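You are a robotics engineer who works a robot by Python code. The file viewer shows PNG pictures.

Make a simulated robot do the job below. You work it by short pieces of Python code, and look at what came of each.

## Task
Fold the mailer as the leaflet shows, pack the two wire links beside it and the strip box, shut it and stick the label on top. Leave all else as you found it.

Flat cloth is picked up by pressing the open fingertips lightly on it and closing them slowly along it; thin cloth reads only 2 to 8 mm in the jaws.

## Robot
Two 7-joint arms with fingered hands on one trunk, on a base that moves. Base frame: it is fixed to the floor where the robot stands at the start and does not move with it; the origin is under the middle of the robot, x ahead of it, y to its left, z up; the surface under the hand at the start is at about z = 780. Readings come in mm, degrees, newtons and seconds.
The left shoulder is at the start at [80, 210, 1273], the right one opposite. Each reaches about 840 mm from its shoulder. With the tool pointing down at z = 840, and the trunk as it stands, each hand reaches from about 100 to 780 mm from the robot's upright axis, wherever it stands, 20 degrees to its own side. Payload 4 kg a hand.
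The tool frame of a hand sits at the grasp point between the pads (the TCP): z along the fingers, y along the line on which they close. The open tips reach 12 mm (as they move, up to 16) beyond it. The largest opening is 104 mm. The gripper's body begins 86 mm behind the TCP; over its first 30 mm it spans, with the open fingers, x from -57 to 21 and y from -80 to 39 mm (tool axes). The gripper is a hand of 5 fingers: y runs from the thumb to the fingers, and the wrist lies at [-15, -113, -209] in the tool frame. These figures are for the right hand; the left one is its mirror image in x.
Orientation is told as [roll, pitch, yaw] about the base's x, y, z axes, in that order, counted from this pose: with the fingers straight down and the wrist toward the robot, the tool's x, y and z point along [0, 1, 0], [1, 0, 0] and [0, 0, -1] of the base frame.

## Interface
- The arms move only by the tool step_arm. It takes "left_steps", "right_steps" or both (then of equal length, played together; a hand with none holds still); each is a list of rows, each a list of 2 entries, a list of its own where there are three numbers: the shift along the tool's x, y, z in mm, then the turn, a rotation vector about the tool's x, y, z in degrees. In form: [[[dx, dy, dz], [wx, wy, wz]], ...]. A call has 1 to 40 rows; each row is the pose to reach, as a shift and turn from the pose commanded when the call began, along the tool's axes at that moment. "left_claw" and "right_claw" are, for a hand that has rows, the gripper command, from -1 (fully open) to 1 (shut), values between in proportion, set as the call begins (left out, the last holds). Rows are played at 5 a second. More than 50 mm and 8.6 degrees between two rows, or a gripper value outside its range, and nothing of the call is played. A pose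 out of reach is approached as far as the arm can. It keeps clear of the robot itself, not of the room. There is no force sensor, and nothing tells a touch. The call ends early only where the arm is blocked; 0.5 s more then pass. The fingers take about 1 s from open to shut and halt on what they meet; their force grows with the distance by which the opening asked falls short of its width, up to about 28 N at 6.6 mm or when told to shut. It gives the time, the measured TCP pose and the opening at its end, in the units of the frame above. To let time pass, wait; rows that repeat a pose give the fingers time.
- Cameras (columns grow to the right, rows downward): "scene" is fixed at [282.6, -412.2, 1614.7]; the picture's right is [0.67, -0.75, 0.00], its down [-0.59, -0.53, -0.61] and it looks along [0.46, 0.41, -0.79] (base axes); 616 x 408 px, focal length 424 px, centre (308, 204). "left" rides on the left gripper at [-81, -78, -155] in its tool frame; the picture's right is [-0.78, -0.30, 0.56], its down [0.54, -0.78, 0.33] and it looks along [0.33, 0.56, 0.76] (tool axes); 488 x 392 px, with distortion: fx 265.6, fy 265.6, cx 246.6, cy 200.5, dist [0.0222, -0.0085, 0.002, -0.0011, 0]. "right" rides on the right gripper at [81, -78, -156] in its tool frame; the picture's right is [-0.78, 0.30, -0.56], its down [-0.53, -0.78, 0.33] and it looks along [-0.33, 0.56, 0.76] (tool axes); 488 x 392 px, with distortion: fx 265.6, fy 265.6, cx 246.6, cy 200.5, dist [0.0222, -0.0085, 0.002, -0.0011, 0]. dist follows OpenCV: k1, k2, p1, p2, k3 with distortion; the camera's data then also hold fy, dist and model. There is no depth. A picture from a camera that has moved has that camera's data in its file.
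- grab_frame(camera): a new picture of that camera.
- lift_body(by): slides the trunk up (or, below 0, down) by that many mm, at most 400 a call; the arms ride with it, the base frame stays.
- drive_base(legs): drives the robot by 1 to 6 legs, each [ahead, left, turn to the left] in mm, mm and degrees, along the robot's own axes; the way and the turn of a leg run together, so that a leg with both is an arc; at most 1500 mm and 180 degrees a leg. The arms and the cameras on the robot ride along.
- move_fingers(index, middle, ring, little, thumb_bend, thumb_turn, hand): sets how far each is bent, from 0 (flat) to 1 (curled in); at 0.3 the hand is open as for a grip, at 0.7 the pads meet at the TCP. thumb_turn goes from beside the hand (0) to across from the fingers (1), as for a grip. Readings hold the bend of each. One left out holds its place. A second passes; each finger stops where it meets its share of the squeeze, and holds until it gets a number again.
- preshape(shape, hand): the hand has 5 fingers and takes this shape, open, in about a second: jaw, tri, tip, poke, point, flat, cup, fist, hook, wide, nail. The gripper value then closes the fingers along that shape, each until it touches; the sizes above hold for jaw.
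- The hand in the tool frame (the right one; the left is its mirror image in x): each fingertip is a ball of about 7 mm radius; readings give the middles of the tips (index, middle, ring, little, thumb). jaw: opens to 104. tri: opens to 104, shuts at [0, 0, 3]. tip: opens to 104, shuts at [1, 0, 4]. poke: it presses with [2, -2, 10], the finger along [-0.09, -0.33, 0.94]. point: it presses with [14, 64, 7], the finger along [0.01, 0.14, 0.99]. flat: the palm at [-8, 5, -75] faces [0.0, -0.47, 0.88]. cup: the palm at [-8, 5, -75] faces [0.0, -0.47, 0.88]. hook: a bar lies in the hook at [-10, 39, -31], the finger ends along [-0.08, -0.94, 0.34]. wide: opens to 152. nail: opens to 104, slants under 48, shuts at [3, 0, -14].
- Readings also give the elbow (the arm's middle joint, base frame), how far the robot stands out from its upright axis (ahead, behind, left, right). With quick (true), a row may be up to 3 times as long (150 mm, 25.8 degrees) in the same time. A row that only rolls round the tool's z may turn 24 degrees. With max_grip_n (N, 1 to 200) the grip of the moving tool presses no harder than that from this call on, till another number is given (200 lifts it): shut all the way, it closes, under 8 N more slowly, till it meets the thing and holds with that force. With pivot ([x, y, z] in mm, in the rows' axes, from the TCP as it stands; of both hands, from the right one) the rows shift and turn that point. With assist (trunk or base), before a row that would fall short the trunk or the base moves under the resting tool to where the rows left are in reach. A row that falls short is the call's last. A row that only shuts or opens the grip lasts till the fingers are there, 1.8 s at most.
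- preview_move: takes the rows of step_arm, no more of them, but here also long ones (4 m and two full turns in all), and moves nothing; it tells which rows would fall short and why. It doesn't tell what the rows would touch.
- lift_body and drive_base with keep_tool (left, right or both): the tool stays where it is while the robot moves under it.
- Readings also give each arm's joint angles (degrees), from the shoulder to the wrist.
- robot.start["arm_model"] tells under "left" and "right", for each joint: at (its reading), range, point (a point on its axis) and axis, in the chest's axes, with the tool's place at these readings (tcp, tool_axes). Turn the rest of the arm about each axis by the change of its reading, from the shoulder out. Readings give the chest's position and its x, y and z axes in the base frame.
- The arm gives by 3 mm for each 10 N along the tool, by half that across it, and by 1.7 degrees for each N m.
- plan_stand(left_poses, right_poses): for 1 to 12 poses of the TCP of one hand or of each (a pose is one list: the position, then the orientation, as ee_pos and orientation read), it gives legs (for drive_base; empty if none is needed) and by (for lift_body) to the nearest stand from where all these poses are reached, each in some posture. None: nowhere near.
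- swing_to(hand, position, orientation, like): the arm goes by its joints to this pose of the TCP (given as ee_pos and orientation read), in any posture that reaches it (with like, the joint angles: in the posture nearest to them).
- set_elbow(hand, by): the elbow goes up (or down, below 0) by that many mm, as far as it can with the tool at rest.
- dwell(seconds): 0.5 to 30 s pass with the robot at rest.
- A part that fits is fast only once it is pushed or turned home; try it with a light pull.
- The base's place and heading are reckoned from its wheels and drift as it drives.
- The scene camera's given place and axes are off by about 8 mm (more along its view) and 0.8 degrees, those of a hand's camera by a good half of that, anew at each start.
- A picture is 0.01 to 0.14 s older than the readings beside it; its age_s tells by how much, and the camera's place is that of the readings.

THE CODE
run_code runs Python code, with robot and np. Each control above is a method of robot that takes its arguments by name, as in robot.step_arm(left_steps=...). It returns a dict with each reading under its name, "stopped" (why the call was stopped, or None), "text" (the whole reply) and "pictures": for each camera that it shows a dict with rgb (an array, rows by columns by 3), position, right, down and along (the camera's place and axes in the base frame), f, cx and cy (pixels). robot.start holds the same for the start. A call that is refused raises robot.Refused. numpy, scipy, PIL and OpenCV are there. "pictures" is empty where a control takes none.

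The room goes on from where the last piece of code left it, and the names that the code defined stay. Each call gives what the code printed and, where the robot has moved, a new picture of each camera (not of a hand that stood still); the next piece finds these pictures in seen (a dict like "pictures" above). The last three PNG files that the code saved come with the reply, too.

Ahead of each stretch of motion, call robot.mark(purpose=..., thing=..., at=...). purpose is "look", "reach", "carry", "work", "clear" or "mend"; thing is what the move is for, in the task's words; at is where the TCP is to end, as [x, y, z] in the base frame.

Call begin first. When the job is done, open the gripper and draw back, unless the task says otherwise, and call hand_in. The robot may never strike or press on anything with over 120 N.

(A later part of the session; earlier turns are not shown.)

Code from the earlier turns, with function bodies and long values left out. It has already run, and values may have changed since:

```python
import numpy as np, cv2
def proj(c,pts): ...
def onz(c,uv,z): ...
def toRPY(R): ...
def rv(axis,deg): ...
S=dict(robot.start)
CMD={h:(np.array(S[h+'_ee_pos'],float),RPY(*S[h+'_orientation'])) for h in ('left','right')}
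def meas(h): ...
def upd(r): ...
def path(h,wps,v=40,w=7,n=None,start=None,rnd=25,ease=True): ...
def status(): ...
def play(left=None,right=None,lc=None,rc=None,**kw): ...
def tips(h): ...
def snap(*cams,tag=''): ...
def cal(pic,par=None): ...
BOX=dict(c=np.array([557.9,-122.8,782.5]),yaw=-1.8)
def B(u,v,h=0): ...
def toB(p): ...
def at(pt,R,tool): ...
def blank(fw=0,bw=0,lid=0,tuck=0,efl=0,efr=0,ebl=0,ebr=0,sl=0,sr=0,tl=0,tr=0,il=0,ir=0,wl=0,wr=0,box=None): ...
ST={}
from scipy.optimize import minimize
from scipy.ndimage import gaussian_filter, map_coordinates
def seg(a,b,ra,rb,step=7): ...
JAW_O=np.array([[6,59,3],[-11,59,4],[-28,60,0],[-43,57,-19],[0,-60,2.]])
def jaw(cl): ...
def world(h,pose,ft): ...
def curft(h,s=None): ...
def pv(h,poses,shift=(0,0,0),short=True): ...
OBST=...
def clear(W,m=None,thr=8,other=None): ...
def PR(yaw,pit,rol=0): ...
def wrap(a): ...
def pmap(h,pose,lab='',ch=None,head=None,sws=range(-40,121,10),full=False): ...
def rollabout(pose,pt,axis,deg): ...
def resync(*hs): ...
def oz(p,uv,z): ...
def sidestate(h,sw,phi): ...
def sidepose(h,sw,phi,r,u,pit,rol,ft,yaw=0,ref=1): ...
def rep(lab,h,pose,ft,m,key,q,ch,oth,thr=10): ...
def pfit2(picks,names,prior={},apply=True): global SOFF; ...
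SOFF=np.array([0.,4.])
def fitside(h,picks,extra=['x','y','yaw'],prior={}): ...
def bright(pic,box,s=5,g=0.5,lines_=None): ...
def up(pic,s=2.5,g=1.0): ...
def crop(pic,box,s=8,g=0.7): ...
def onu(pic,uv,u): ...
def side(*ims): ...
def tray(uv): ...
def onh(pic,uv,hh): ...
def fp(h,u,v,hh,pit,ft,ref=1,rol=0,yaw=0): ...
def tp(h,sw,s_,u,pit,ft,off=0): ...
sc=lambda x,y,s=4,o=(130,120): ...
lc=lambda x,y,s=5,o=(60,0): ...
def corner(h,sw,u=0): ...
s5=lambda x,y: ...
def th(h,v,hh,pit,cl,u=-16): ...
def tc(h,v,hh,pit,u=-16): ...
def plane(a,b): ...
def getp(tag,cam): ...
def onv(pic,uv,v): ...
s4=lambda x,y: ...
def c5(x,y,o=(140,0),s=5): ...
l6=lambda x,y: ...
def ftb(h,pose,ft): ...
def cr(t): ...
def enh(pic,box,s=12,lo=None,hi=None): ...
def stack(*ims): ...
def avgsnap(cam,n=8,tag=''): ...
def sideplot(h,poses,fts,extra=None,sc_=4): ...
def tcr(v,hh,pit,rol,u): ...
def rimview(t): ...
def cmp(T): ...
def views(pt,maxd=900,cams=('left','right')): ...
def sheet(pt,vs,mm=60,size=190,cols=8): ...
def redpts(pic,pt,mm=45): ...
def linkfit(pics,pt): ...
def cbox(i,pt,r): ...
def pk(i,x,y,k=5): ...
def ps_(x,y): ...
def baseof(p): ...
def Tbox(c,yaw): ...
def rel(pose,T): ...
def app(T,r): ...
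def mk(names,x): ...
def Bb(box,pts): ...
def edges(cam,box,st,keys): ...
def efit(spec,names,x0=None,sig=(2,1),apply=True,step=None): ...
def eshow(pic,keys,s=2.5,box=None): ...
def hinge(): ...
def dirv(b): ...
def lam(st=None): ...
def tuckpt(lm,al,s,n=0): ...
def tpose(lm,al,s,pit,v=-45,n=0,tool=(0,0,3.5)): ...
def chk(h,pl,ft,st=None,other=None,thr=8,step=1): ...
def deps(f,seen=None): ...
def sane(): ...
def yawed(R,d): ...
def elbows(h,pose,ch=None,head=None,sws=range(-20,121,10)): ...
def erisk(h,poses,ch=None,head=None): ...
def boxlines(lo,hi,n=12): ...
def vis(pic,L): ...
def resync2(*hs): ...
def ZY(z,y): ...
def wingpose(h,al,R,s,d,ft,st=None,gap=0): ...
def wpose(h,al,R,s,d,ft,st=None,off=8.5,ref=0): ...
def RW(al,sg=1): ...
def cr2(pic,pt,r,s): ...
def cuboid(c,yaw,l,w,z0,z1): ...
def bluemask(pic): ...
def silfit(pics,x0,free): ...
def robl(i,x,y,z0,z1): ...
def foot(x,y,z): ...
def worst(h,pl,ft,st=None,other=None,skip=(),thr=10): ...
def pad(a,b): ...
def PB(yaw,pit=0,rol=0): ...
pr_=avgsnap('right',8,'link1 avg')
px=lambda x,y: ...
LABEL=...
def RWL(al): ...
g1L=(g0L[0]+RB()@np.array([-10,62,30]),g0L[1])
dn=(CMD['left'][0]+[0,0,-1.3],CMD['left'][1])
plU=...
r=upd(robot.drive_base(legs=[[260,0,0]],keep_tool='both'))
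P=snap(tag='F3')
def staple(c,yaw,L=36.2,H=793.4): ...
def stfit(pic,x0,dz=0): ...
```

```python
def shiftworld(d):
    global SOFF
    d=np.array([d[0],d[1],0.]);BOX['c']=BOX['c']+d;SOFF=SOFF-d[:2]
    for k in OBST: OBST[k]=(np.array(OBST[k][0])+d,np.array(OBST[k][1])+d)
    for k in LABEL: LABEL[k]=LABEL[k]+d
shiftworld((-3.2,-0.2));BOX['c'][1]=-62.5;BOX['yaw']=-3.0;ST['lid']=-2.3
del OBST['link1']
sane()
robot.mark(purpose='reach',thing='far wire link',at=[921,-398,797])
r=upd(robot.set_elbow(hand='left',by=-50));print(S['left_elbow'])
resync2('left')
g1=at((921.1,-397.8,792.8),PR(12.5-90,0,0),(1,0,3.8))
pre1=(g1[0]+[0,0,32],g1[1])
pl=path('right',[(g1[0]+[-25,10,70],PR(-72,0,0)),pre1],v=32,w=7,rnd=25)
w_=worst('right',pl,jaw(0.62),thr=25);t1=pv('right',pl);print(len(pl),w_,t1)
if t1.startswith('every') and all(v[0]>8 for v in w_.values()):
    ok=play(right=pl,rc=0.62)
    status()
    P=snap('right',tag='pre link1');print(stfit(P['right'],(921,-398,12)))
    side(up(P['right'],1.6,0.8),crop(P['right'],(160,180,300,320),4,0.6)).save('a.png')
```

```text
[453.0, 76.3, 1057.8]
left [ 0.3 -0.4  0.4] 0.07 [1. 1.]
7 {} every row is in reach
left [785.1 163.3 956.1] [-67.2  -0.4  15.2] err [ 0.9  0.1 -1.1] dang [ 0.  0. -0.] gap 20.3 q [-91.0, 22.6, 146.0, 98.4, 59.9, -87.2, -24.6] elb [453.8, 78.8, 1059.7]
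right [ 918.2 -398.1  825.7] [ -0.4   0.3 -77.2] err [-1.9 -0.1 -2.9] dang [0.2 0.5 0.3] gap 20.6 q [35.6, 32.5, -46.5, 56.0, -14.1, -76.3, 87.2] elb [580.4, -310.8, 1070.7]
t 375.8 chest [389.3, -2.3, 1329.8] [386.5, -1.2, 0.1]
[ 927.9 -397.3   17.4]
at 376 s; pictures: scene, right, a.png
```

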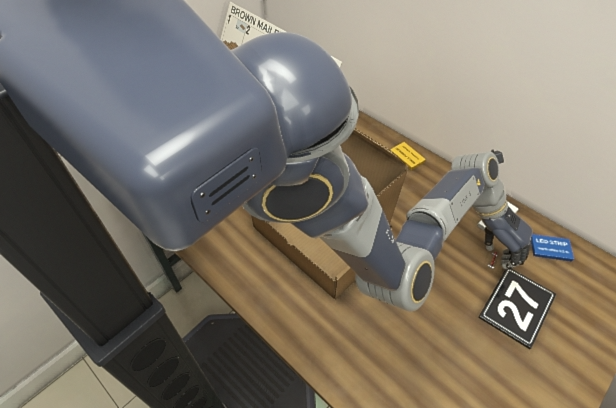

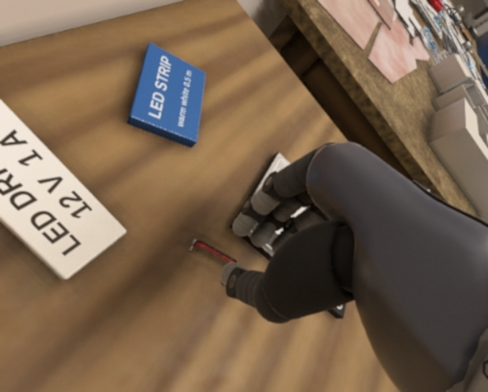

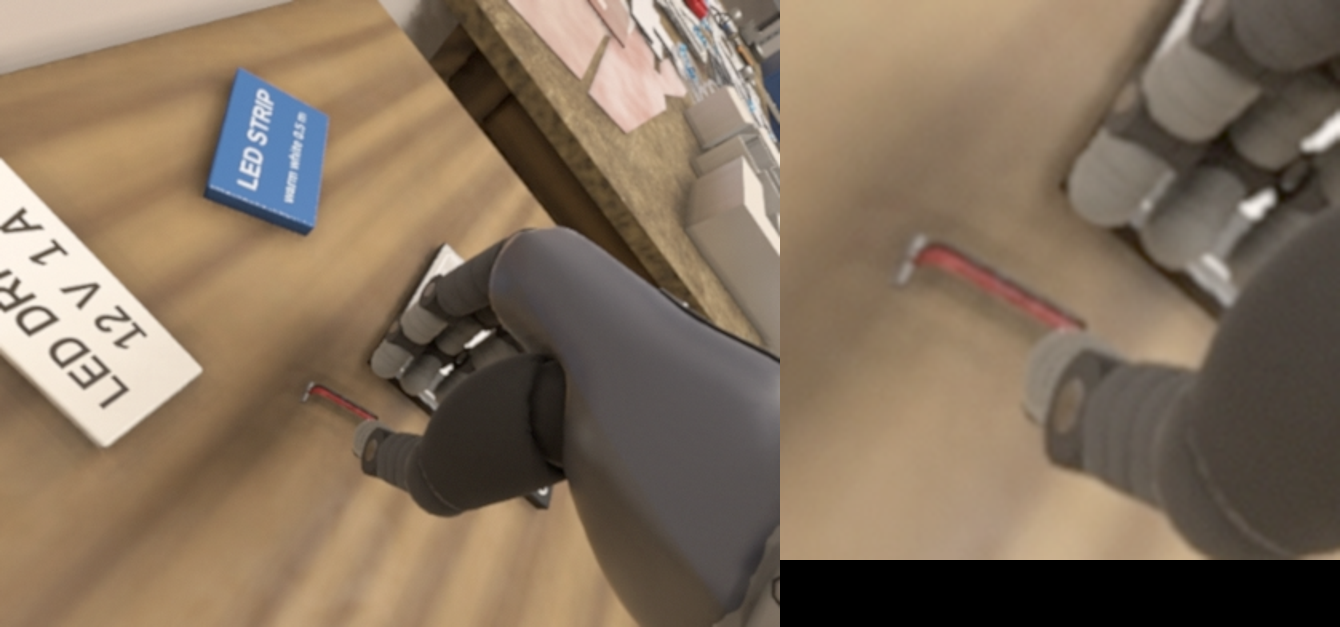

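```python
c=cal(P['right']);px=lambda x,y:(160+(x-780)/4-.5,180+y/4-.5)
f=(onz(c,px(922,235),782)+onz(c,px(899,282),782))/2
a_,b_=onz(c,px(945,258),793.4),onz(c,px(1065,322),793.4);d=(a_-b_)/np.linalg.norm(a_-b_)
print(f,a_,b_,np.degrees(np.arctan2(d[1],d[0])),f-d*18.1,(f-a_)@np.array([-d[1],d[0],0]))
print(silfit([P['right']],[1040,-484,-58,85,55,10.7],[0,1,2,3,4]))
print('plate',onz(cal(P['right']),(371/1.6,366/1.6),791))
```

```text
[ 941.54 -394.91  782.  ] [ 938.62 -394.56  793.4 ] [ 911.14 -401.74  793.4 ] 14.632279593361623 [ 924.03 -399.49  782.  ] -1.07647993869715
[1043.2 -485.2  -58.1   84.4   56.5   10.7]
plate [ 924.62 -424.9   791.  ]
at 376 s; pictures: none, as the robot has not moved
```

```python
sane();eR=meas('right')[0]-CMD['right'][0]
g1=at((923.8,-397.8,792.8),PR(14-90,0,0),(1,0,3.8));g1=(g1[0]-eR,g1[1])
ok=play(right=path('right',[g1],v=10))
print(np.round(meas('right')[0],1),np.round(tips('right')[[0,1,4]],1).tolist())
P=snap('right',tag='over link1');a_=crop(P['right'],(160,180,300,320),5,0.6)
tz=tips('right')[[0,1,4],2].mean()
if ok and 790<tz<795.5:
    ok=play(right=[g1]*4,rc=1,max_grip_n=8)
    robot.mark(purpose='carry',thing='wire link into the mailer',at=[float(x) for x in B(-18,40,18)])
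    ok=play(right=path('right',[(g1[0]+[-8,2,45],g1[1])],v=14))
    status()
    P=snap('right',tag='link1 up');side(a_,crop(P['right'],(160,180,300,320),5,0.6)).save('a.png')
else: a_.save('a.png')
```

```text
[ 923.3 -398.2  797.3] [[933.0, -412.7, 792.7], [916.7, -417.7, 794.5], [919.1, -380.7, 794.5]]
left [784.6 163.4 956.2] [-67.2  -0.4  15.2] err [ 0.4  0.2 -1. ] dang [ 0.  0. -0.] gap 20.3 q [-91.0, 22.5, 146.0, 98.3, 60.0, -87.2, -24.6] elb [453.8, 78.8, 1059.7]
right [ 915.9 -396.4  843.9] [ -0.3   0.1 -76. ] err [-0.9 -0.4 -0.6] dang [0.  0.3 0. ] gap 1.4 q [37.7, 31.8, -47.8, 60.8, -14.0, -78.7, 84.7] elb [575.6, -312.9, 1067.6]
t 380.4 chest [388.6, -2.1, 1329.9] [386.4, -1.2, 0.1]
at 380 s; pictures: scene, right, a.png
```

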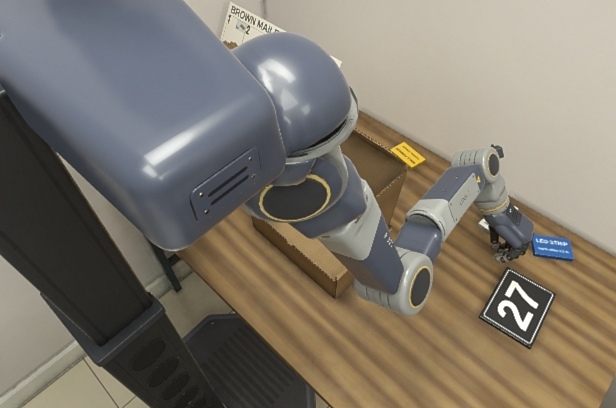

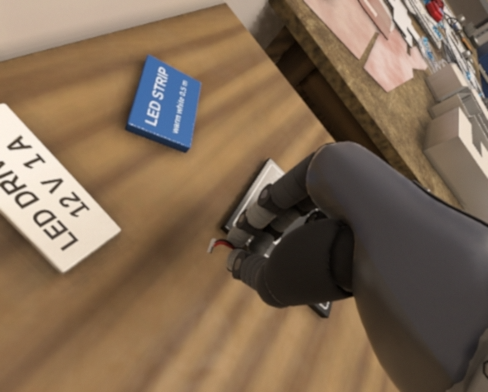

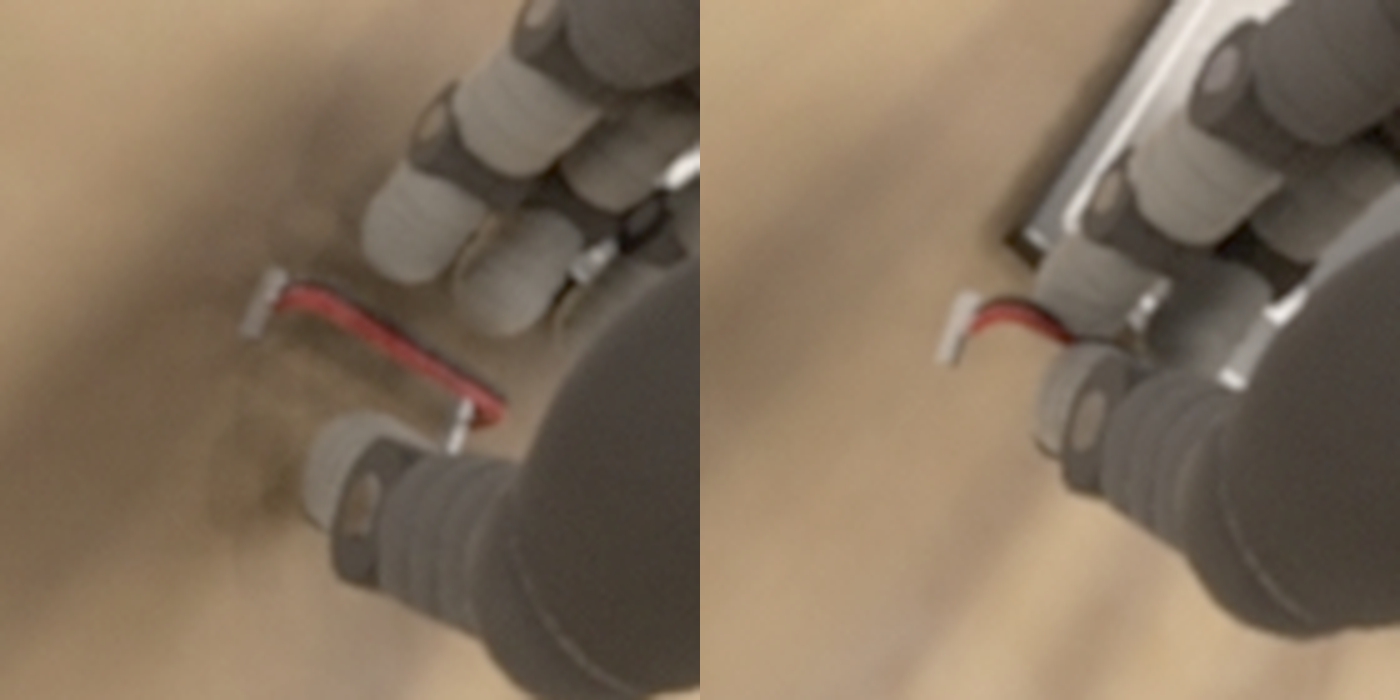

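```python
sane()
def armsph(h):
    ch=np.array(S['chest position']);s=1 if h=='left' else -1
    sh=ch+rv([0,0,1],S['robot x, y, heading'][2])@np.array([77,s*209,0]);E=np.array(S[h+'_elbow']);p,R=meas(h);W=p+R@np.array([15*s,-113,-209])
    return {'upper':seg(sh,E,55,50),'fore':seg(E,W,50,45)}
OL=dict(world('left',meas('left'),curft('left')),**armsph('left'))
plc=(B(-15,15,18),PB(-20))
wp=[(np.array([800,-335,895.]),PR(-58,0,0)),(B(-45,-165,122),PB(-38)),(B(-35,-40,115),PB(-25)),(B(-16,13,65),PB(-20)),plc]
pl=path('right',wp,v=38,w=8,rnd=35)
w_=worst('right',pl,jaw(0.95),thr=25,other=OL,skip=('base','TABLE'));t1=pv('right',pl);print(len(pl),w_,t1,erisk('right',pl[::2]))
for ps in wp[1:]: pmap('right',ps,'')
```

```text
19 {'cam-tuck': (-7.0, 6), 'cam-lid': (4.0, 5), 'cam-wr': (10.0, 5), 'middle-sr': (17.0, 11), 'middle-tr': (17.0, 11), 'middle-ir': (17.0, 11), 'index-tr': (19.0, 11), 'index-ir': (19.0, 11), 'thumb-sr': (21.0, 10), 'thumb-tr': (21.0, 10)} every row is in reach (149, 'cabinet', 10, [322.0, -283.0, 1077.0])
 [ 646. -225.  904.]
    q2q6 -- sw [-40, -30, -20, -10, 0, 10, 20, 30, 40, 50, 60] best 0 [-30, -39, 0, 126, -36, -77, 77] [291, -314, 1109]
    q2q6 -+ sw [-40, -30, -20, -10, 0, 10, 20, 30, 40] best -10 [-17, -39, -6, 126, 142, 71, -111] [270, -271, 1110]
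 [ 662. -101.  898.]
    q2q6 -- sw [-40, -30, -20, -10, 0, 10, 20] best -20 [-19, -24, -26, 116, -45, -82, 72] [333, -259, 1065]
    q2q6 -+ sw [-40, -30, -20, -10, 0, 10, 20] best -30 [-4, -29, -34, 117, 131, 75, -114] [305, -224, 1077]
    q2q6 +- sw [30, 40, 50, 60, 70, 80, 90, 100] best 80 [20, 66, -135, 123, 25, -103, 150] [717, -300, 1190]
    q2q6 ++ sw [80, 90, 100, 110] best 90 [12, 72, -137, 123, -148, 100, -22] [739, -271, 1219]
 [684. -49. 848.]
    q2q6 -- sw [-40, -30, -20, -10, 0, 10] best -30 [5, -23, -44, 102, -50, -69, 69] [333, -199, 1061]
    q2q6 -+ sw [-40, -30, -20, -10, 0, 10] best -40 [17, -29, -48, 102, 126, 63, -116] [312, -165, 1076]
    q2q6 +- sw [20, 30, 40, 50, 60, 70, 80, 90, 100, 110] best 70 [18, 55, -130, 107, 16, -98, 137] [689, -283, 1141]
    q2q6 ++ sw [20, 80, 90, 100, 110] best 90 [5, 67, -134, 107, -150, 92, -29] [733, -233, 1194]
 [685. -47. 800.]
    q2q6 -- sw [-40, -30, -20, -10, 0, 10] best -20 [-10, -16, -35, 92, -46, -69, 80] [366, -230, 1047]
    q2q6 -+ sw [-40, -30, -20, -10, 0, 10] best -40 [17, -26, -47, 93, 125, 57, -110] [322, -168, 1070]
    q2q6 +- sw [20, 30, 40, 50, 60, 70, 80, 90, 100, 110] best 50 [32, 39, -131, 98, -1, -92, 124] [615, -304, 1086]
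    q2q6 ++ sw [20, 80, 90, 100, 110] best 90 [3, 61, -137, 98, -154, 87, -28] [720, -225, 1170]
at 380 s; pictures: scene
```

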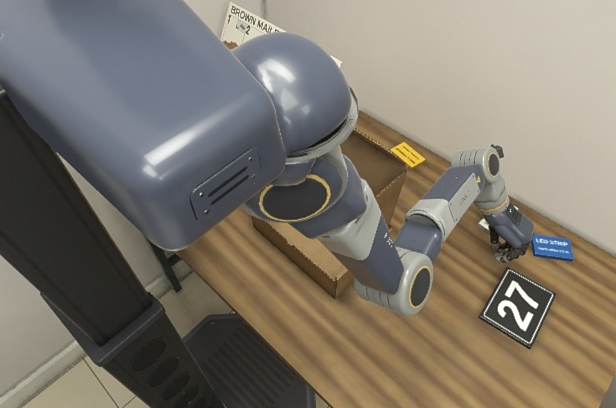

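```python
wp=[(np.array([790,-372,890.]),PR(-58,0,0)),(np.array([680,-305,903.]),PR(-45,0,0)),(B(-48,-165,122),PB(-34)),(B(-35,-40,115),PB(-24)),(B(-16,13,65),PB(-20)),plc]
pl=path('right',wp,v=38,w=8,rnd=35)
w_=worst('right',pl,jaw(0.95),thr=30,other=OL,skip=('base','TABLE'));t1=pv('right',pl);print(len(pl),w_,t1)
if t1.startswith('every') and all(v[0]>12 for v in w_.values()):
    ok=play(right=pl)
    status()
    P=snap(tag='link1 down');side(up(P['right'],1.6,0.7),up(P['left'],1.6,0.7)).save('a.png')
```

```text
20 {'middle-sr': (17.0, 12), 'middle-tr': (17.0, 12), 'middle-ir': (17.0, 12), 'thumb-sr': (20.0, 11), 'thumb-tr': (20.0, 11), 'index-sr': (21.0, 11), 'index-tr': (21.0, 11), 'index-ir': (21.0, 12), 'middle-efr': (21.0, 12), 'thumb-ir': (22.0, 11)} every row is in reach
left [784.9 163.5 957.1] [-67.2  -0.4  15.2] err [ 0.7  0.3 -0.1] dang [ 0.  0. -0.] gap 20.3 q [-90.9, 22.4, 145.8, 98.2, 59.9, -87.0, -24.5] elb [453.8, 78.8, 1059.7]
right [684.1 -45.2 800.4] [ -0.1  -0.1 -23.2] err [-1.   1.5 -0.1] dang [-0.1 -0.1 -0.2] gap 1.1 q [29.9, -32.7, -53.1, 91.5, -62.7, -52.6, 67.6] elb [308.3, -135.2, 1084.8]
t 385.7 chest [387.1, -0.2, 1330.9] [386.4, -1.2, 0.1]
at 386 s; pictures: scene, right, a.png
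```

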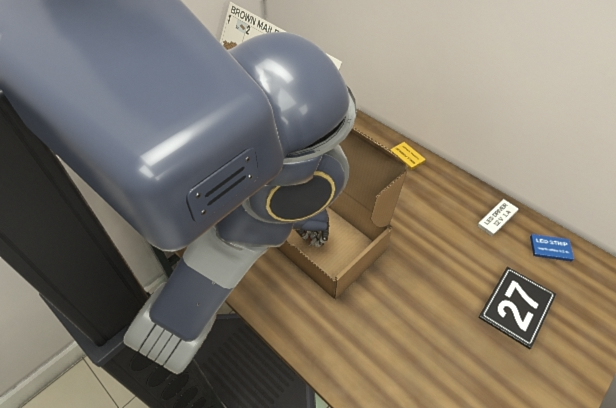

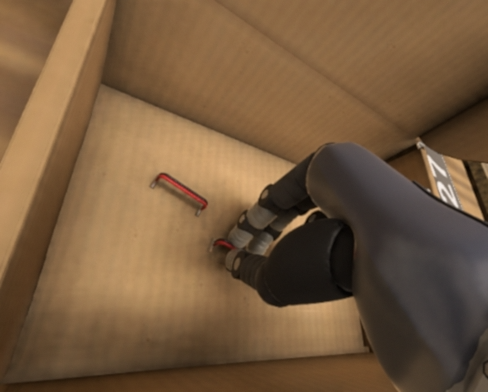

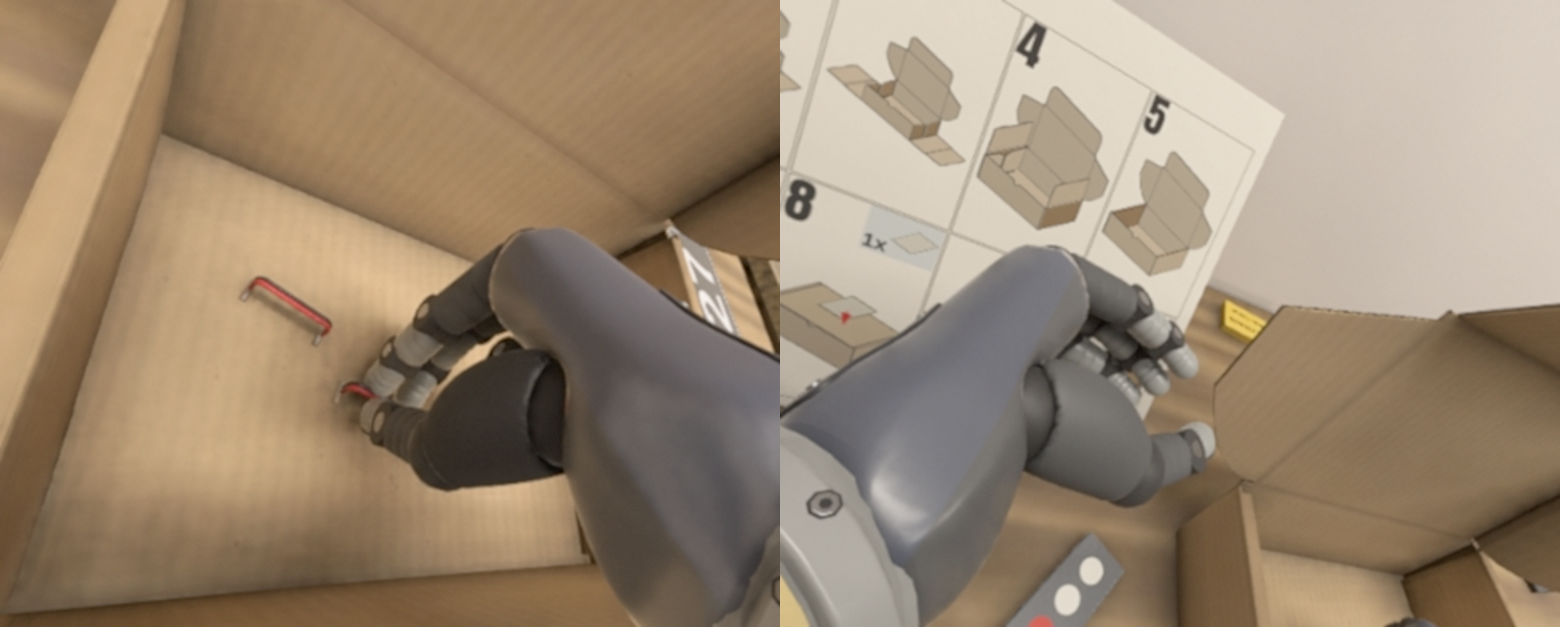

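```python
sane()
gS=at((1043.2,-485.2,788.3),PR(-58.1,0,0),(-5,0,4));print(gS[0])
hovS=(gS[0]+[0,0,160],gS[1])
wpo=[(B(-16,13,65),PB(-20)),(B(-35,-40,115),PB(-24)),(B(-48,-165,122),PB(-34))]
plA=[CMD['right']]*2+path('right',wpo,v=36,w=8,rnd=30)[:-1]
full=[CMD['right']]*2+path('right',wpo+[(np.array([680,-305,910.]),PR(-45,0,0)),(np.array([800,-385,930.]),PR(-55,0,0)),hovS],v=41,w=8,rnd=35)
k=next(i for i,ps in enumerate(full) if toB(ps[0])[1]<-215);print(len(full),k)
print(worst('right',full[:k],jaw(0.62),thr=25,other=OL,skip=('base','TABLE')),worst('right',full[k:],jaw(-1),thr=30,other=OL),pv('right',full))
for z in (1330,1260,1190): pmap('left',meas('left'),str(z),(388,-2,z),0,sws=range(-80,121,10))
pmap('right',hovS,'hovS');pmap('right',gS,'gS',(388,-2,1190),0)
```

```text
[1047.44 -482.56  792.3 ]
24 11
{'middle-tr': (18.0, 7), 'middle-ir': (18.0, 7), 'index-sr': (18.0, 8), 'index-tr': (18.0, 8), 'thumb-tr': (18.0, 8), 'thumb-ir': (18.0, 8), 'thumb-sr': (19.0, 8), 'ring-sr': (20.0, 7), 'ring-tr': (20.0, 7), 'ring-ir': (20.0, 7)} {'cam-BACKWALL': (24.0, 12), 'cam-tuck': (28.0, 2), 'index-BACKWALL': (29.0, 12)} every row is in reach
1330 [785. 164. 957.]
    q2q6 +- sw [-80, -70, -60, -50, -40, 90, 100] best -50 [-64, 42, 138, 105, 39, -102, -37] [549, 43, 1094]
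    q2q6 ++ sw [-70, -60, -50, -40, 90, 100] best -50 [-64, 42, 138, 105, -141, 102, 143] [549, 43, 1094]
    q2q6 -- sw [-30, -20, -10, 0, 10, 20, 30, 40, 50, 60, 70, 100] best 10 [15, -18, 14, 98, 79, -63, -15] [360, 182, 1050]
    q2q6 -+ sw [-30, -20, -10, 0, 10, 20, 30, 40, 50, 60, 70, 80, 90, 100] best 70 [-60, -45, 41, 99, -44, 20, 142] [355, 407, 1133]
1260 [785. 164. 957.]
    q2q6 +- sw [-60, -50, -40, -30, 100, 110, 120] best -40 [-73, 39, 135, 118, 44, -103, -21] [520, 43, 1016]
    q2q6 ++ sw [-60, -50, -40, -30, 100, 110, 120] best -40 [-73, 39, 135, 118, -136, 102, 159] [520, 43, 1016]
    q2q6 -- sw [-30, -20, -10, 0, 10, 20, 30, 40, 50, 60, 70, 80] best 0 [38, -16, -1, 111, 70, -74, -4] [384, 149, 977]
    q2q6 -+ sw [-30, -20, 80, 90] best 80 [-67, -57, 44, 112, -41, 12, 151] [365, 451, 1113]
1190 [785. 164. 957.]
    q2q6 +- sw [-40, -30, -20, 100, 110, 120] best 110 [94, 91, -132, 128, -97, -16, -123] [441, 508, 1178]
    q2q6 -- sw [-20, -10, 0, 10, 20, 30, 40, 50, 60, 70, 80] best 0 [38, -11, -2, 122, 66, -80, 11] [403, 162, 900]
    q2q6 -+ sw [0, 10, 20, 30, 40, 50, 60, 70, 80] best 60 [-55, -48, 54, 124, -94, 29, -157] [333, 404, 1003]
    q2q6 ++ sw [100, 110, 120] best 110 [94, 91, -132, 128, 83, 16, 57] [441, 508, 1178]
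hovS [1047. -483.  952.]
    q2q6 +- sw [-40, -30, -20, -10, 0, 10, 20, 30, 40, 50, 60, 70, 80, 90, 100, 110, 120] best 100 [39, 81, -110, 35, 63, -54, 72] [692, -394, 1263]
    q2q6 ++ sw [-40, -30, -20, -10, 0, 50, 60, 70, 80, 90, 100, 110, 120] best 100 [39, 81, -110, 35, -117, 54, -108] [692, -394, 1263]
gS [1047. -483.  792.]
    q2q6 +- sw [-40, -30, -20, -10, 0, 10, 20, 30, 40, 50, 60, 70, 80, 90, 100, 110, 120] best 100 [38, 78, -110, 32, 63, -52, 72] [695, -388, 1111]
    q2q6 ++ sw [-40, -30, -20, -10, 0, 50, 60, 70, 80, 90, 100, 110, 120] best 100 [38, 78, -110, 32, -117, 52, -108] [695, -388, 1111]
at 386 s; pictures: scene
```

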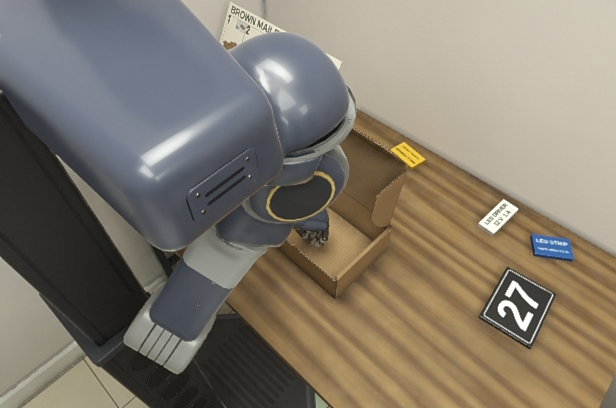

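```python
sane(); status()
print(len(full),k)
for p in full: print(np.round(p[0],1),np.round(toRPY(p[1]),1))
```

```text
left [784.9 163.5 957.1] [-67.2  -0.4  15.2] err [ 0.7  0.3 -0.1] dang [ 0.  0. -0.] gap 20.3 q [-90.9, 22.4, 145.8, 98.2, 59.9, -87.0, -24.5] elb [453.8, 78.8, 1059.7]
right [684.1 -45.2 800.4] [ -0.1  -0.1 -23.2] err [-1.   1.5 -0.1] dang [-0.1 -0.1 -0.2] gap 1.1 q [29.9, -32.7, -53.1, 91.5, -62.7, -52.6, 67.6] elb [308.3, -135.2, 1084.8]
t 385.7 chest [387.1, -0.2, 1330.9] [386.4, -1.2, 0.1]
24 11
[685.1 -46.7 800.5] [  0.   0. -23.]
[685.1 -46.7 800.5] [  0.   0. -23.]
[684.  -49.  827.2] [  0.    0.  -23.1]
[680.3 -57.7 851.1] [  0.    0.  -23.7]
[673.3 -74.3 872.1] [  0.   0. -25.]
[665.2 -96.9 889.1] [  0.    0.  -26.7]
[ 658.6 -125.   898.4] [  0.   0. -29.]
[ 653.2 -158.2  900.7] [  0.    0.  -31.6]
[ 647.7 -193.6  902.7] [  0.    0.  -34.5]
[ 648.8 -229.8  904.9] [  0.    0.  -37.6]
[ 661.8 -265.9  907.3] [  0.    0.  -41.1]
[ 681.8 -299.8  910.4] [  0.    0.  -44.6]
[ 711.3 -325.8  915.2] [  0.    0.  -47.6]
[ 744.8 -348.2  920.8] [  0.    0.  -50.4]
[ 778.  -370.2  926.3] [  0.    0.  -53.1]
[ 811.9 -388.9  930.8] [  0.    0.  -54.9]
[ 846.5 -403.3  934.2] [  0.    0.  -55.6]
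[ 879.9 -416.5  937.2] [  0.   0. -56.]
[ 911.4 -428.9  940. ] [  0.    0.  -56.4]
[ 941.2 -440.7  942.7] [  0.    0.  -56.8]
[ 969.4 -451.8  945.3] [  0.    0.  -57.1]
[ 996.2 -462.4  947.7] [  0.    0.  -57.5]
[1022.1 -472.6  950. ] [  0.    0.  -57.8]
[1047.4 -482.6  952.3] [  0.    0.  -58.1]
at 386 s; pictures: none, as the robot has not moved
```

```python
print(pv('right',full))
robot.mark(purpose='clear',thing='wire link',at=[661.8,-265.9,907.3])
ok=play(right=full[:k],rc=0.62)
status()
pc=snap('scene','left','right',tag='after link1')
```

```text
every row is in reach
left [785.4 163.  957. ] [-67.2  -0.4  15.2] err [ 1.2 -0.2 -0.2] dang [ 0.  0. -0.] gap 20.3 q [-90.9, 22.4, 145.8, 98.2, 59.9, -87.0, -24.5] elb [453.8, 78.8, 1059.7]
right [ 660.9 -265.8  907.2] [  0.1   0.5 -41.1] err [-0.9  0.1 -0.1] dang [ 0.4  0.3 -0. ] gap 19.0 q [18.6, -39.4, -10.5, 126.4, -28.0, -56.9, 38.0] elb [270.4, -149.3, 1110.0]
t 389.2 chest [387.3, -0.3, 1329.3] [386.5, -1.3, 0.1]
at 389 s; pictures: scene, right
```

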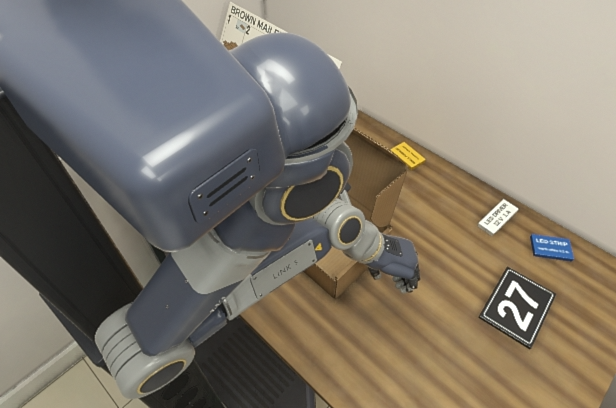

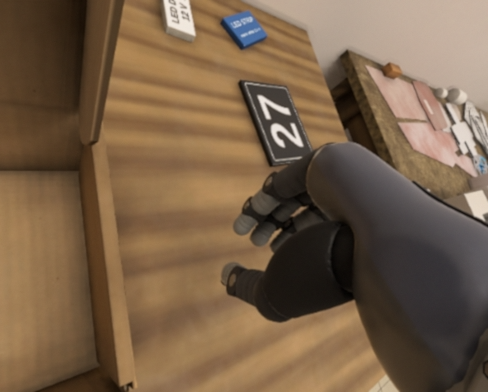

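```python
print(pv('right',full[k:]))
robot.mark(purpose='reach',thing='LED STRIP box',at=[1047.4,-482.6,792.3])
ok=play(right=full[k:],rc=-1)
status()
pc=snap('scene','left','right',tag='hovS')
```

```text
every row is in reach
left [785.1 163.4 958.6] [-67.2  -0.4  15.2] err [0.9 0.2 1.4] dang [ 0.  0. -0.] gap 20.3 q [-91.0, 22.6, 146.1, 98.4, 60.0, -87.3, -24.7] elb [456.5, 76.9, 1061.1]
right [1049.6 -483.5  950.5] [ -0.4   0.3 -57.9] err [ 2.2 -0.9 -1.8] dang [0.  0.5 0.2] gap 103.2 q [20.7, 56.6, -2.8, 32.2, -23.3, -61.1, 45.8] elb [688.0, -296.3, 1145.8]
t 392.4 chest [388.0, -1.3, 1328.7] [386.5, -1.2, 0.1]
at 392 s; pictures: scene, right
```

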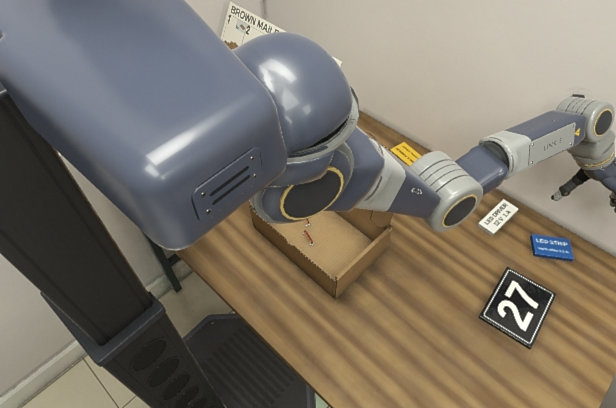

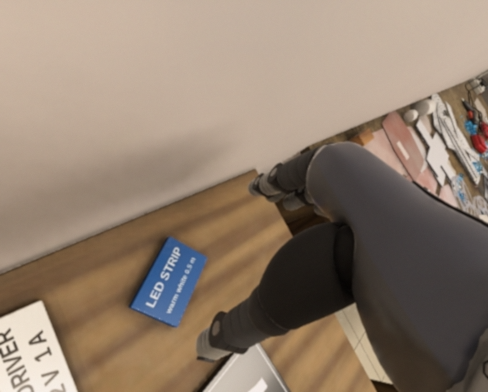

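```python
print(silfit([pc['right']],[1043.2,-485.2,-58.1,85,55,10.7],[0,1,2]))
print(silfit([pc['scene']],[1043.2,-485.2,-58.1,85,55,10.7],[0,1,2]))
print(silfit([pc['scene'],pc['right']],[1043.2,-485.2,-58.1,85,55,10.7],[0,1,2,3,4,5]))
print(OBST)
print(gS)
crop(pc['right'],(100,200,260,360),5).save('a.png') if False else None
```

```text
[1040.9 -483.9  -58.3   85.    55.    10.7]
[1042.8 -485.3  -58.5   85.    55.    10.7]
[1041.1 -483.8  -58.2   85.    55.8   12.4]
{'cabinet': (array([-503.2, -900.2,    0. ]), array([ 251.8, -324.2,  952. ])), 'table': (array([ 434.8, -690.2,  745. ]), array([1116.8, -300.2,  781. ])), 'stand': (array([679.8, 251.8, 780. ]), array([799.8, 381.8, 856. ])), 'plate': (array([ 771.8, -546.2,  780. ]), array([ 924.8, -433.2,  792. ])), 'label': (array([646.8, 271.8, 850. ]), array([771.8, 361.8, 860. ])), 'table2': (array([ 440.8, -300.2,  745. ]), array([1116.8,   49.8,  781. ])), 'table3': (array([447.8,  49.8, 745. ]), array([1116.8,  559.8,  781. ])), 'wall': (array([-503.2,  564.8,    0. ]), array([1196.8,  699.8, 2000. ])), 'remote': (array([696.8, 107.8, 780. ]), array([783.8, 183.8, 797. ])), 'driver': (array([ 975.8, -378.2,  780. ]), array([1089.8, -327.2,  798. ])), 'backwall': (array([1119.8, -900.2,    0. ]), array([1296.8,  699.8, 2000. ])), 'leaflet0': (array([839.46, 113.59, 780.  ]), array([1016.8,  539.8,  805. ])), 'leaflet1': (array([853.25, 113.59, 805.  ]), array([1016.8,  539.8,  830. ])), 'leaflet2': (array([867.04, 113.59, 830.  ]), array([1016.8,  539.8,  855. ])), 'leaflet3': (array([880.83, 113.59, 855.  ]), array([1016.8,  539.8,  880. ])), 'leaflet4': (array([894.62, 113.59, 880.  ]), array([1016.8,  539.8,  905. ])), 'leaflet5': (array([908.41, 113.59, 905.  ]), array([1016.8,  539.8,  930. ])), 'leaflet6':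 (array([922.2 , 113.59, 930.  ]), array([1016.8,  539.8,  955. ])), 'leaflet7': (array([935.99, 113.59, 955.  ]), array([1016.8,  539.8,  980. ])), 'leaflet8': (array([949.78, 113.59, 980.  ]), array([1016.8,  539.8, 1005. ])), 'leaflet9': (array([ 963.57,  113.59, 1005.  ]), array([1016.8,  539.8, 1030. ])), 'leaflet10': (array([ 977.36,  113.59, 1030.  ]), array([1016.8,  539.8, 1055. ]))}
(array([1047.44, -482.56,  792.3 ]), array([[ 0.85,  0.53,  0.  ],
       [ 0.53, -0.85,  0.  ],
       [ 0.  ,  0.  , -1.  ]]))
(pic, box, s=8, g=0.7)
at 392 s; pictures: none, as the robot has not moved
```

```python
gS=(np.array([1044.0,-480.8,792.5]),PR(-58.2,0,0))
for zc in (1240,1220,1200,1190):
    ch=[387.5,-1,zc]
    pmap('left',CMD['left'],'L %d'%zc,ch=ch,sws=range(-90,121,5))
    pmap('right',gS,'R %d'%zc,ch=ch,sws=range(-60,121,10))
print(S['text'][:1500])
```

```text
L 1240 [784. 163. 957.]
    q2q6 +- sw [-55, -50, -45, -40, -35, -30, -25, 95, 100, 105, 110, 115, 120] best -35 [-78, 37, 134, 121, 47, -101, -14] [503, 51, 988]
    q2q6 ++ sw [-55, -50, -45, -40, -35, -30, 95, 100, 105, 110, 115, 120] best 105 [95, 82, -137, 121, 70, 16, 62] [434, 502, 1177]
    q2q6 -- sw [-35, -30, -25, -20, -15, -10, -5, 0, 5, 10, 15, 20, 25, 30, 35, 40, 45, 50, 55, 60, 65, 70, 75, 80, 85] best -5 [50, -16, -11, 114, 67, -79, -1] [399, 134, 957]
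    q2q6 -+ sw [-35, -30, 80, 85] best 80 [-67, -59, 46, 116, -50, 10, 163] [363, 457, 1101]
R 1240 [1044. -481.  792.]
    q2q6 +- sw [-60, -50, -40, -30, -20, -10, 0, 10, 20, 30, 40, 50, 60, 70, 80, 90, 100, 110, 120] best 110 [32, 74, -122, 22, 75, -44, 71] [707, -358, 1140]
    q2q6 ++ sw [-60, -50, -40, -30, -20, -10, 0, 10, 50, 60, 70, 80, 90, 100, 110, 120] best 110 [32, 74, -122, 22, -105, 44, -109] [707, -358, 1140]
L 1220 [784. 163. 957.]
    q2q6 +- sw [-50, -45, -40, -35, -30, -25, -20, 95, 100, 105, 110, 115, 120] best -30 [-82, 33, 134, 124, 50, -99, -8] [489, 63, 959]
    q2q6 ++ sw [-50, -45, -40, -35, 95, 100, 105, 110, 115, 120] best 105 [96, 84, -134, 124, 73, 14, 61] [431, 505, 1170]
    q2q6 -- sw [-30, -25, -20, -15, -10, -5, 0, 5, 10, 15, 20, 25, 30, 35, 40, 45, 50, 55, 60, 65, 70, 75, 80, 85] best -5 [51, -15, -12, 118, 66, -81, 3] [404, 137, 935]
    q2q6 -+ sw [20, 25, 30, 35, 40, 45, 50, 55, 60, 65, 70, 85] best 50 [-47, -40, 49, 119, -95, 35, -166] [324, 361, 1001]
R 1220 [1044. -481.  792.]
    q2q6 +- sw [-60, -50, -40, -30, -20, -10, 0, 10, 20, 30, 40, 50, 60, 70, 80, 90, 100, 110, 120] best 110 [35, 77, -121, 28, 72, -47, 73] [703, -373, 1136]
    q2q6 ++ sw [-60, -50, -40, -30, -20, -10, 0, 10, 50, 60, 70, 80, 90, 100, 110, 120] best 110 [35, 77, -121, 28, -108, 47, -107] [703, -373, 1136]
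L 1200 [784. 163. 957.]
    q2q6 +- sw [-45, -40, -35, -30, -25, -20, 95, 100, 105, 110, 115, 120] best -30 [-79, 33, 130, 127, 49, -101, -4] [496, 66, 938]
    q2q6 ++ sw [-45, -40, 95, 100, 105, 110, 115, 120] best 110 [93, 90, -133, 127, 83, 17, 56] [444, 509, 1180]
    q2q6 -- sw [-30, -25, -20, -15, -10, -5, 0, 5, 10, 15, 20, 25, 30, 35, 40, 45, 50, 55, 60, 65, 70, 75, 80] best 0 [37, -12, -1, 120, 67, -79, 9] [397, 161, 911]
    q2q6 -+ sw [5, 10, 15, 20, 25, 30, 35, 40, 45, 50, 55, 60, 65, 70, 75, 80] best 55 [-52, -44, 52, 122, -95, 32, -160] [329, 385, 997]
R 1200 [1044. -481.  792.]
    q2q6 +- sw [-60, -50, -40, -30, -20, -10, 0, 10, 20, 30, 40, 50, 60, 70, 80, 90, 100, 110, 120] best 100 [38, 77, -111, 32, 63, -51, 73] [693, -387, 1116]
    q2q6 ++ sw [-60, -50, -40, -30, -20, -10, 0, 50, 60, 70, 80, 90, 100, 110, 120] best 100 [38, 77, -111, 32, -117, 51, -107] [693, -387, 1116]
L 1190 [784. 163. 957.]
    q2q6 +- sw [-45, -40, -35, -30, -25, -20, -15, 95, 100, 105, 110, 115, 120] best -25 [-84, 30, 131, 129, 51, -99, 0] [482, 80, 919]
    q2q6 ++ sw [-45, 95, 100, 105, 110, 115, 120] best 110 [94, 91, -132, 128, 85, 16, 56] [441, 509, 1178]
    q2q6 -- sw [-30, -25, -20, -15, -10, -5, 0, 5, 10, 15, 20, 25, 30, 35, 40, 45, 50, 55, 60, 65, 70, 75, 80] best 0 [37, -12, -1, 122, 66, -80, 11] [400, 163, 900]
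    q2q6 -+ sw [0, 5, 10, 15, 20, 25, 30, 35, 40, 45, 50, 55, 60, 65, 70, 75, 80] best 60 [-56, -48, 54, 124, -95, 29, -156] [333, 406, 1003]
R 1190 [1044. -481.  792.]
    q2q6 +- sw [-60, -50, -40, -30, -20, -10, 0, 10, 20, 30, 40, 50, 60, 70, 80, 90, 100, 110, 120] best 100 [39, 79, -110, 34, 62, -52, 73] [692, -391, 1112]
    q2q6 ++ sw [-60, -50, -40, -30, -20, -10, 0, 50, 60, 70, 80, 90, 100, 110, 120] best 100 [39, 79, -110, 34, -118, 52, -107] [692, -391, 1112]
clock: 392.4
left_ee_pos: [785.1, 163.4, 958.6]
left_orientation: [-67.2, -0.4, 15.2]
left_finger_gap: 20.3
left_shape: jaw
left_bend: [0.62, 0.62, 0.62, 0.62, 0.62, 1.0]
left_fingertips: [[-5.5, 17.1, 4.2], [11.3, 18.4, 4.0], [26.8, 18.4, -0.3], [41.5, 20.1, -11.3], [0.2, -19.2, 3.5]]
left_joint angles: [-91.0, 22.6, 146.1, 98.4, 60.0, -87.3, -24.7]
left_elbow: [456.5, 76.9, 1061.1]
right_ee_pos: [1049.6, -483.5, 950.5]
right_orientation: [-0.4, 0.3, -57.9]
right_finger_gap: 103.2
right_shape: jaw
right_bend: [0.33, 0.3, 0.3, 0.3, 0.3, 0.97]
right_fingertips: [[4.4, 53.8, 4.7], [-11.2, 58.9, 4.4], [-27.2, 58.3, -0.2], [-42.9, 58.6, -19.1], [-0.2, -59.3, 1.4]]
right_joint angles: [20.7, 56.6, -2.8, 32.2, -23.3, -61.1, 45.8]
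right_elbow: [688.0, -296.3, 1145.8]
right joints allow a turn about the tool's z of: [20.0, -70.0]
trunk travel left (down, up): [-705.0, 135.0]
robot x, y, heading: [386.5, -1.2, 0.1]
stands out: [705.0, 270.0, 375.0, 564.0]
chest position: [388.0, -1.3, 1328.7]
chest axes: [[1.0, 0.002, -0.0022], [-0.002, 1.0, 0.0007], [0.0022, -0.0007, 1.0]]
at 392 s; pictures: none, as the robot has not moved
```

```python
c=cal(pc['right'])
for uv in [(254,169),(130,219),(2,272)]:
    print(uv,np.round(onz(c,uv,781),1))
cs=cal(pc['scene'])
for uv in [(614,249),(530,205),(440,158)]:
    print(uv,np.round(onz(cs,uv,781),1))
W=world('right',meas('right'),curft('right'))
for k_,v in W.items(): 
    i=np.argmax(v[:,0]+v[:,3]); print(k_,np.round(v[i],1),round((v[:,0]+v[:,3]).max(),1))
a=crop(pc['right'],(150,100,400,300),4); b=crop(pc['scene'],(500,80,616,280),4)
side([a,b]).save('a.png') if True else None
```

```text
(254, 169) [1117.5 -695.   781. ]
(130, 219) [1125.7 -479.   781. ]
(2, 272) [1129.1 -363.8  781. ]
(614, 249) [1138.5 -596.8  781. ]
(530, 205) [1134.4 -395.8  781. ]
(440, 158) [1128.8 -140.2  781. ]
index [1082.3 -522.6  983.6    8.5] 1090.8
middle [1074.1 -542.1  987.2    8.5] 1082.6
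ring [1056.8 -546.4  989.2    8.5] 1065.3
little [1044.6 -556.   969.6    7. ] 1051.6
thumb [1041.  -461.1 1038.6   17. ] 1058.0
palm [1068.3 -498.2 1025.3   16. ] 1084.3
wrist [1008.3 -444.1 1084.9   33. ] 1041.3
cam [1077.7 -370.  1112.3   21. ] 1098.7
Traceback (most recent call last):
  File "code267", line 11, in <module>
    side([a,b]).save('a.png') if True else None
    ~~~~^^^^^^^
  File "code135", line 2, in side
    W=sum(i.width for i in ims);H=max(i.height for i in ims);o=Image.new('RGB',(W,H));x=0
  File "code135", line 2, in <genexpr>
    W=sum(i.width for i in ims);H=max(i.height for i in ims);o=Image.new('RGB',(W,H));x=0
          ^^^^^^^
AttributeError: 'list' object has no attribute 'width'
at 392 s; pictures: none, as the robot has not moved
```

```python
side(a,b).save('a.png')
r=robot.grab_frame(camera='right')
print({k_:v for k_,v in r.items() if k_ in('right_bend','right_fingertips','right_finger_gap','right_ee_pos','clock')}); print(r.keys())
print(JAW_O)
```

```text
{}
dict_keys(['stopped', 'text', 'taken', 'pictures'])
[[  6.  59.   3.]
 [-11.  59.   4.]
 [-28.  60.   0.]
 [-43.  57. -19.]
 [  0. -60.   2.]]
at 392 s; pictures: a.png
```

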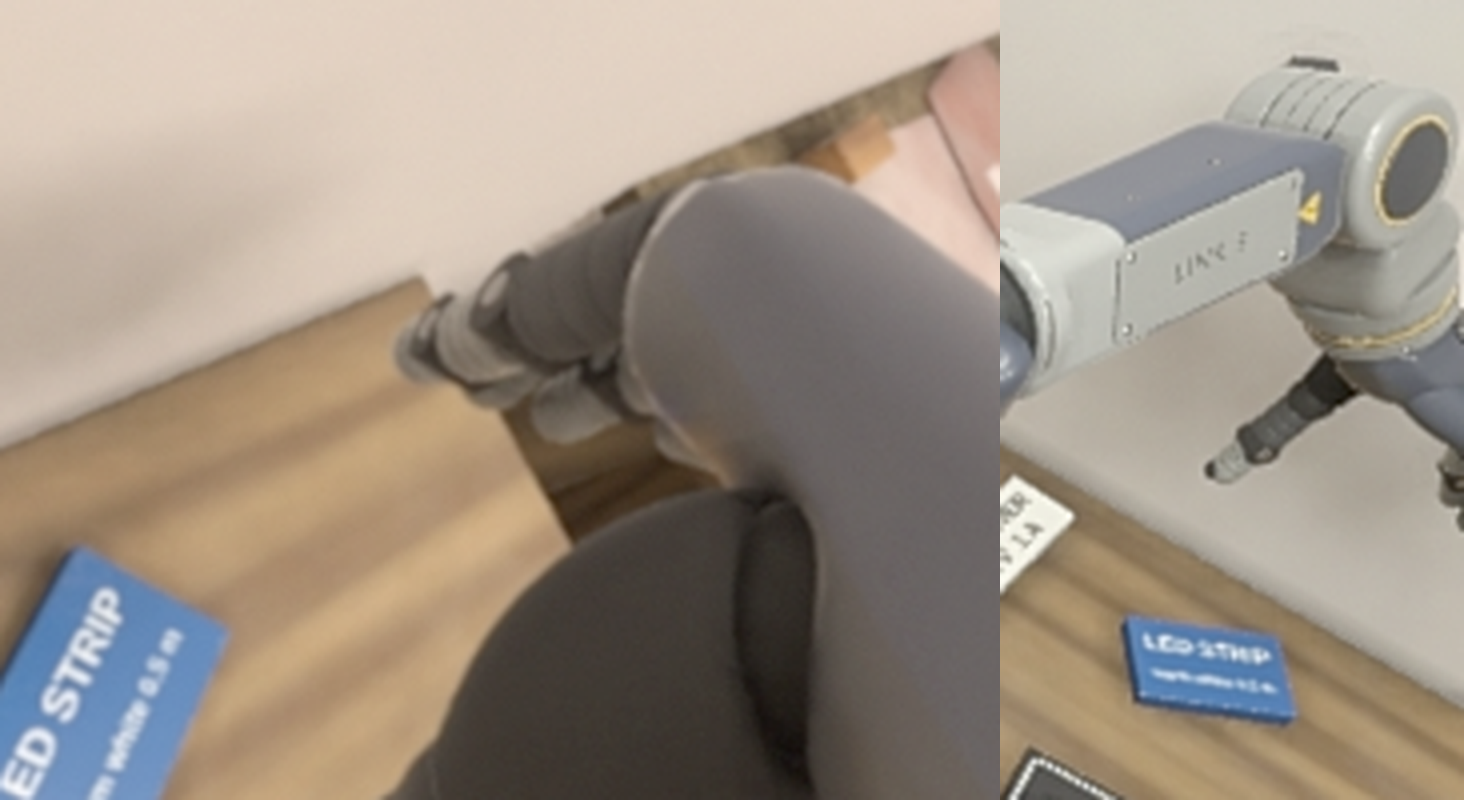

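```python
robot.mark(purpose='reach',thing='LED STRIP box',at=[1044,-480.8,792.5])
r=upd(robot.lift_body(by=-105,keep_tool='left'))
status(); print(S['right_bend'],S['right_fingertips'])
resync2()
pc=snap('scene','right',tag='over strip')
print(silfit([pc['right']],[1041,-484,-58.1,85,55,10.7],[0,1,2]))
print(clear(armsph('left'),blank(**ST),40)); print(clear(armsph('right'),blank(**ST),40))
```

```text
left [785.3 162.  956.9] [-67.2  -0.4  15.2] err [ 1.1 -1.2 -0.3] dang [ 0.  0. -0.] gap 20.3 q [-92.1, 20.4, 140.7, 117.2, 59.4, -91.7, -3.8] elb [450.1, 91.1, 950.4]
right [1047.9 -482.2  844.4] [ -0.1   0.2 -58. ] err [   0.5    0.4 -107.9] dang [0.1 0.2 0.1] gap 103.2 q [21.1, 56.5, -4.2, 32.5, -22.2, -61.3, 46.1] elb [688.1, -299.3, 1042.8]
t 394.7 chest [388.0, -1.3, 1225.2] [386.5, -1.2, 0.1]
[0.33, 0.3, 0.3, 0.3, 0.3, 0.97] [[4.4, 53.8, 4.7], [-11.2, 58.9, 4.4], [-27.2, 58.3, -0.2], [-42.9, 58.6, -19.1], [-0.2, -59.3, 1.4]]
left [-1.1  1.2  0.3] 0.07 [1. 1.]
right [0.4 0.5 0.7] 0.13 [1. 1.]
[1041.1 -484.2  -58.3   85.    55.    10.7]
at 395 s; pictures: scene, right
```

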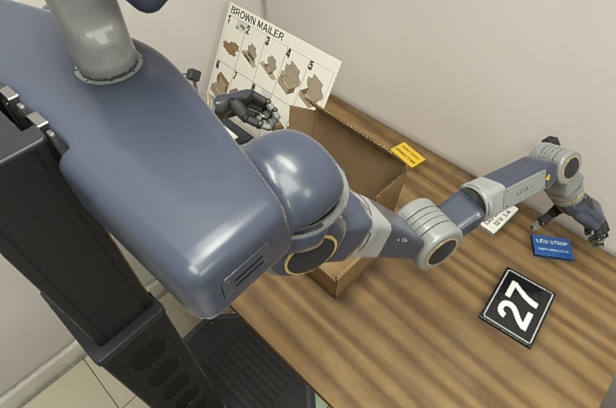

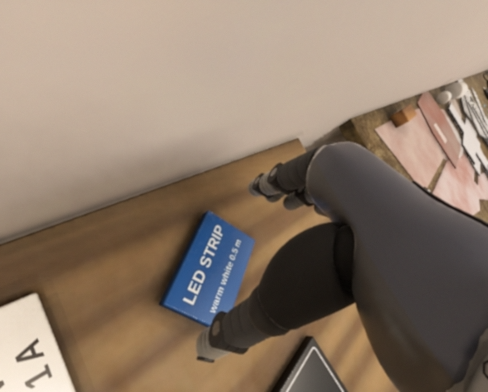

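```python
for c_ in (-1,-0.8,-0.65,-0.5): print(c_,np.round(jaw(c_),1).tolist())
cS=np.array([1041.1,-484.1,0])
for pit in (0,1.5,-1.5):
    R_=PR(-58.2,pit,0)
    print(pit,np.round((np.array(S['right_fingertips'])@R_.T)[:,2],1))
```

```text
-1 [[6.0, 59.0, 3.0], [-11.0, 59.0, 4.0], [-28.0, 60.0, 0.0], [-43.0, 57.0, -19.0], [0.0, -60.0, 2.0]]
-0.8 [[6.0, 53.8, 3.1], [-11.0, 53.8, 4.0], [-27.9, 54.8, 0.0], [-42.9, 52.3, -18.3], [0.0, -54.8, 2.1]]
-0.65 [[6.0, 49.9, 3.2], [-11.0, 49.9, 4.0], [-27.8, 50.9, 0.0], [-42.8, 48.8, -17.8], [0.0, -50.9, 2.2]]
-0.5 [[6.0, 46.0, 3.2], [-11.0, 46.0, 4.0], [-27.8, 47.0, 0.0], [-42.8, 45.2, -17.2], [0.0, -47.0, 2.2]]
0 [-4.7 -4.4  0.2 19.1 -1.4]
1.5 [-3.3 -2.9  1.7 20.6 -3. ]
-1.5 [-6.1 -5.9 -1.3 17.6  0.2]
at 395 s; pictures: none, as the robot has not moved
```

```python
R_=PR(-58.2,1.5,0)
p_=cS+R_[:,0]*5+R_[:,1]*2.0; p_[2]=793.3
gS=(p_,R_); print(np.round(p_,1))
pl=path('right',[gS],v=16)
t_=pv('right',pl); print(len(pl),t_)
if 'every row is in reach' in t_:
    robot.mark(purpose='reach',thing='LED STRIP box',at=np.round(p_,1).tolist())
    ok=play(right=pl)
    status()
    pc=snap('right',tag='at strip')
    print(np.round(tips('right'),1))
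    print(silfit([pc['right']],[1041,-484,-58.1,85,55,10.7],[0,1,2]))
```

```text
[1046.4 -483.2  793.3]
4 every row is in reach
left [784.8 162.1 956.6] [-67.2  -0.4  15.2] err [ 0.6 -1.1 -0.6] dang [ 0.  0. -0.] gap 20.3 q [-92.1, 20.5, 140.8, 117.2, 59.4, -91.9, -3.9] elb [450.5, 89.3, 949.8]
right [1045.4 -483.9  793.8] [  0.1  -1.6 -58.1] err [-1.  -0.7  0.5] dang [-0.  -0.1  0.1] gap 103.2 q [21.1, 54.6, -5.6, 25.3, -25.4, -52.2, 52.3] elb [686.9, -291.7, 1035.0]
t 396.2 chest [388.0, -1.3, 1225.2] [386.4, -1.2, 0.1]
[[1077.6 -527.3  790.6]
 [1067.1 -539.9  791. ]
 [1053.1 -547.7  795.6]
 [1039.6 -555.9  814.5]
 [1013.9 -433.7  790.7]]
[1042.8 -482.5  -58.5   85.    55.    10.7]
at 396 s; pictures: scene, right
```

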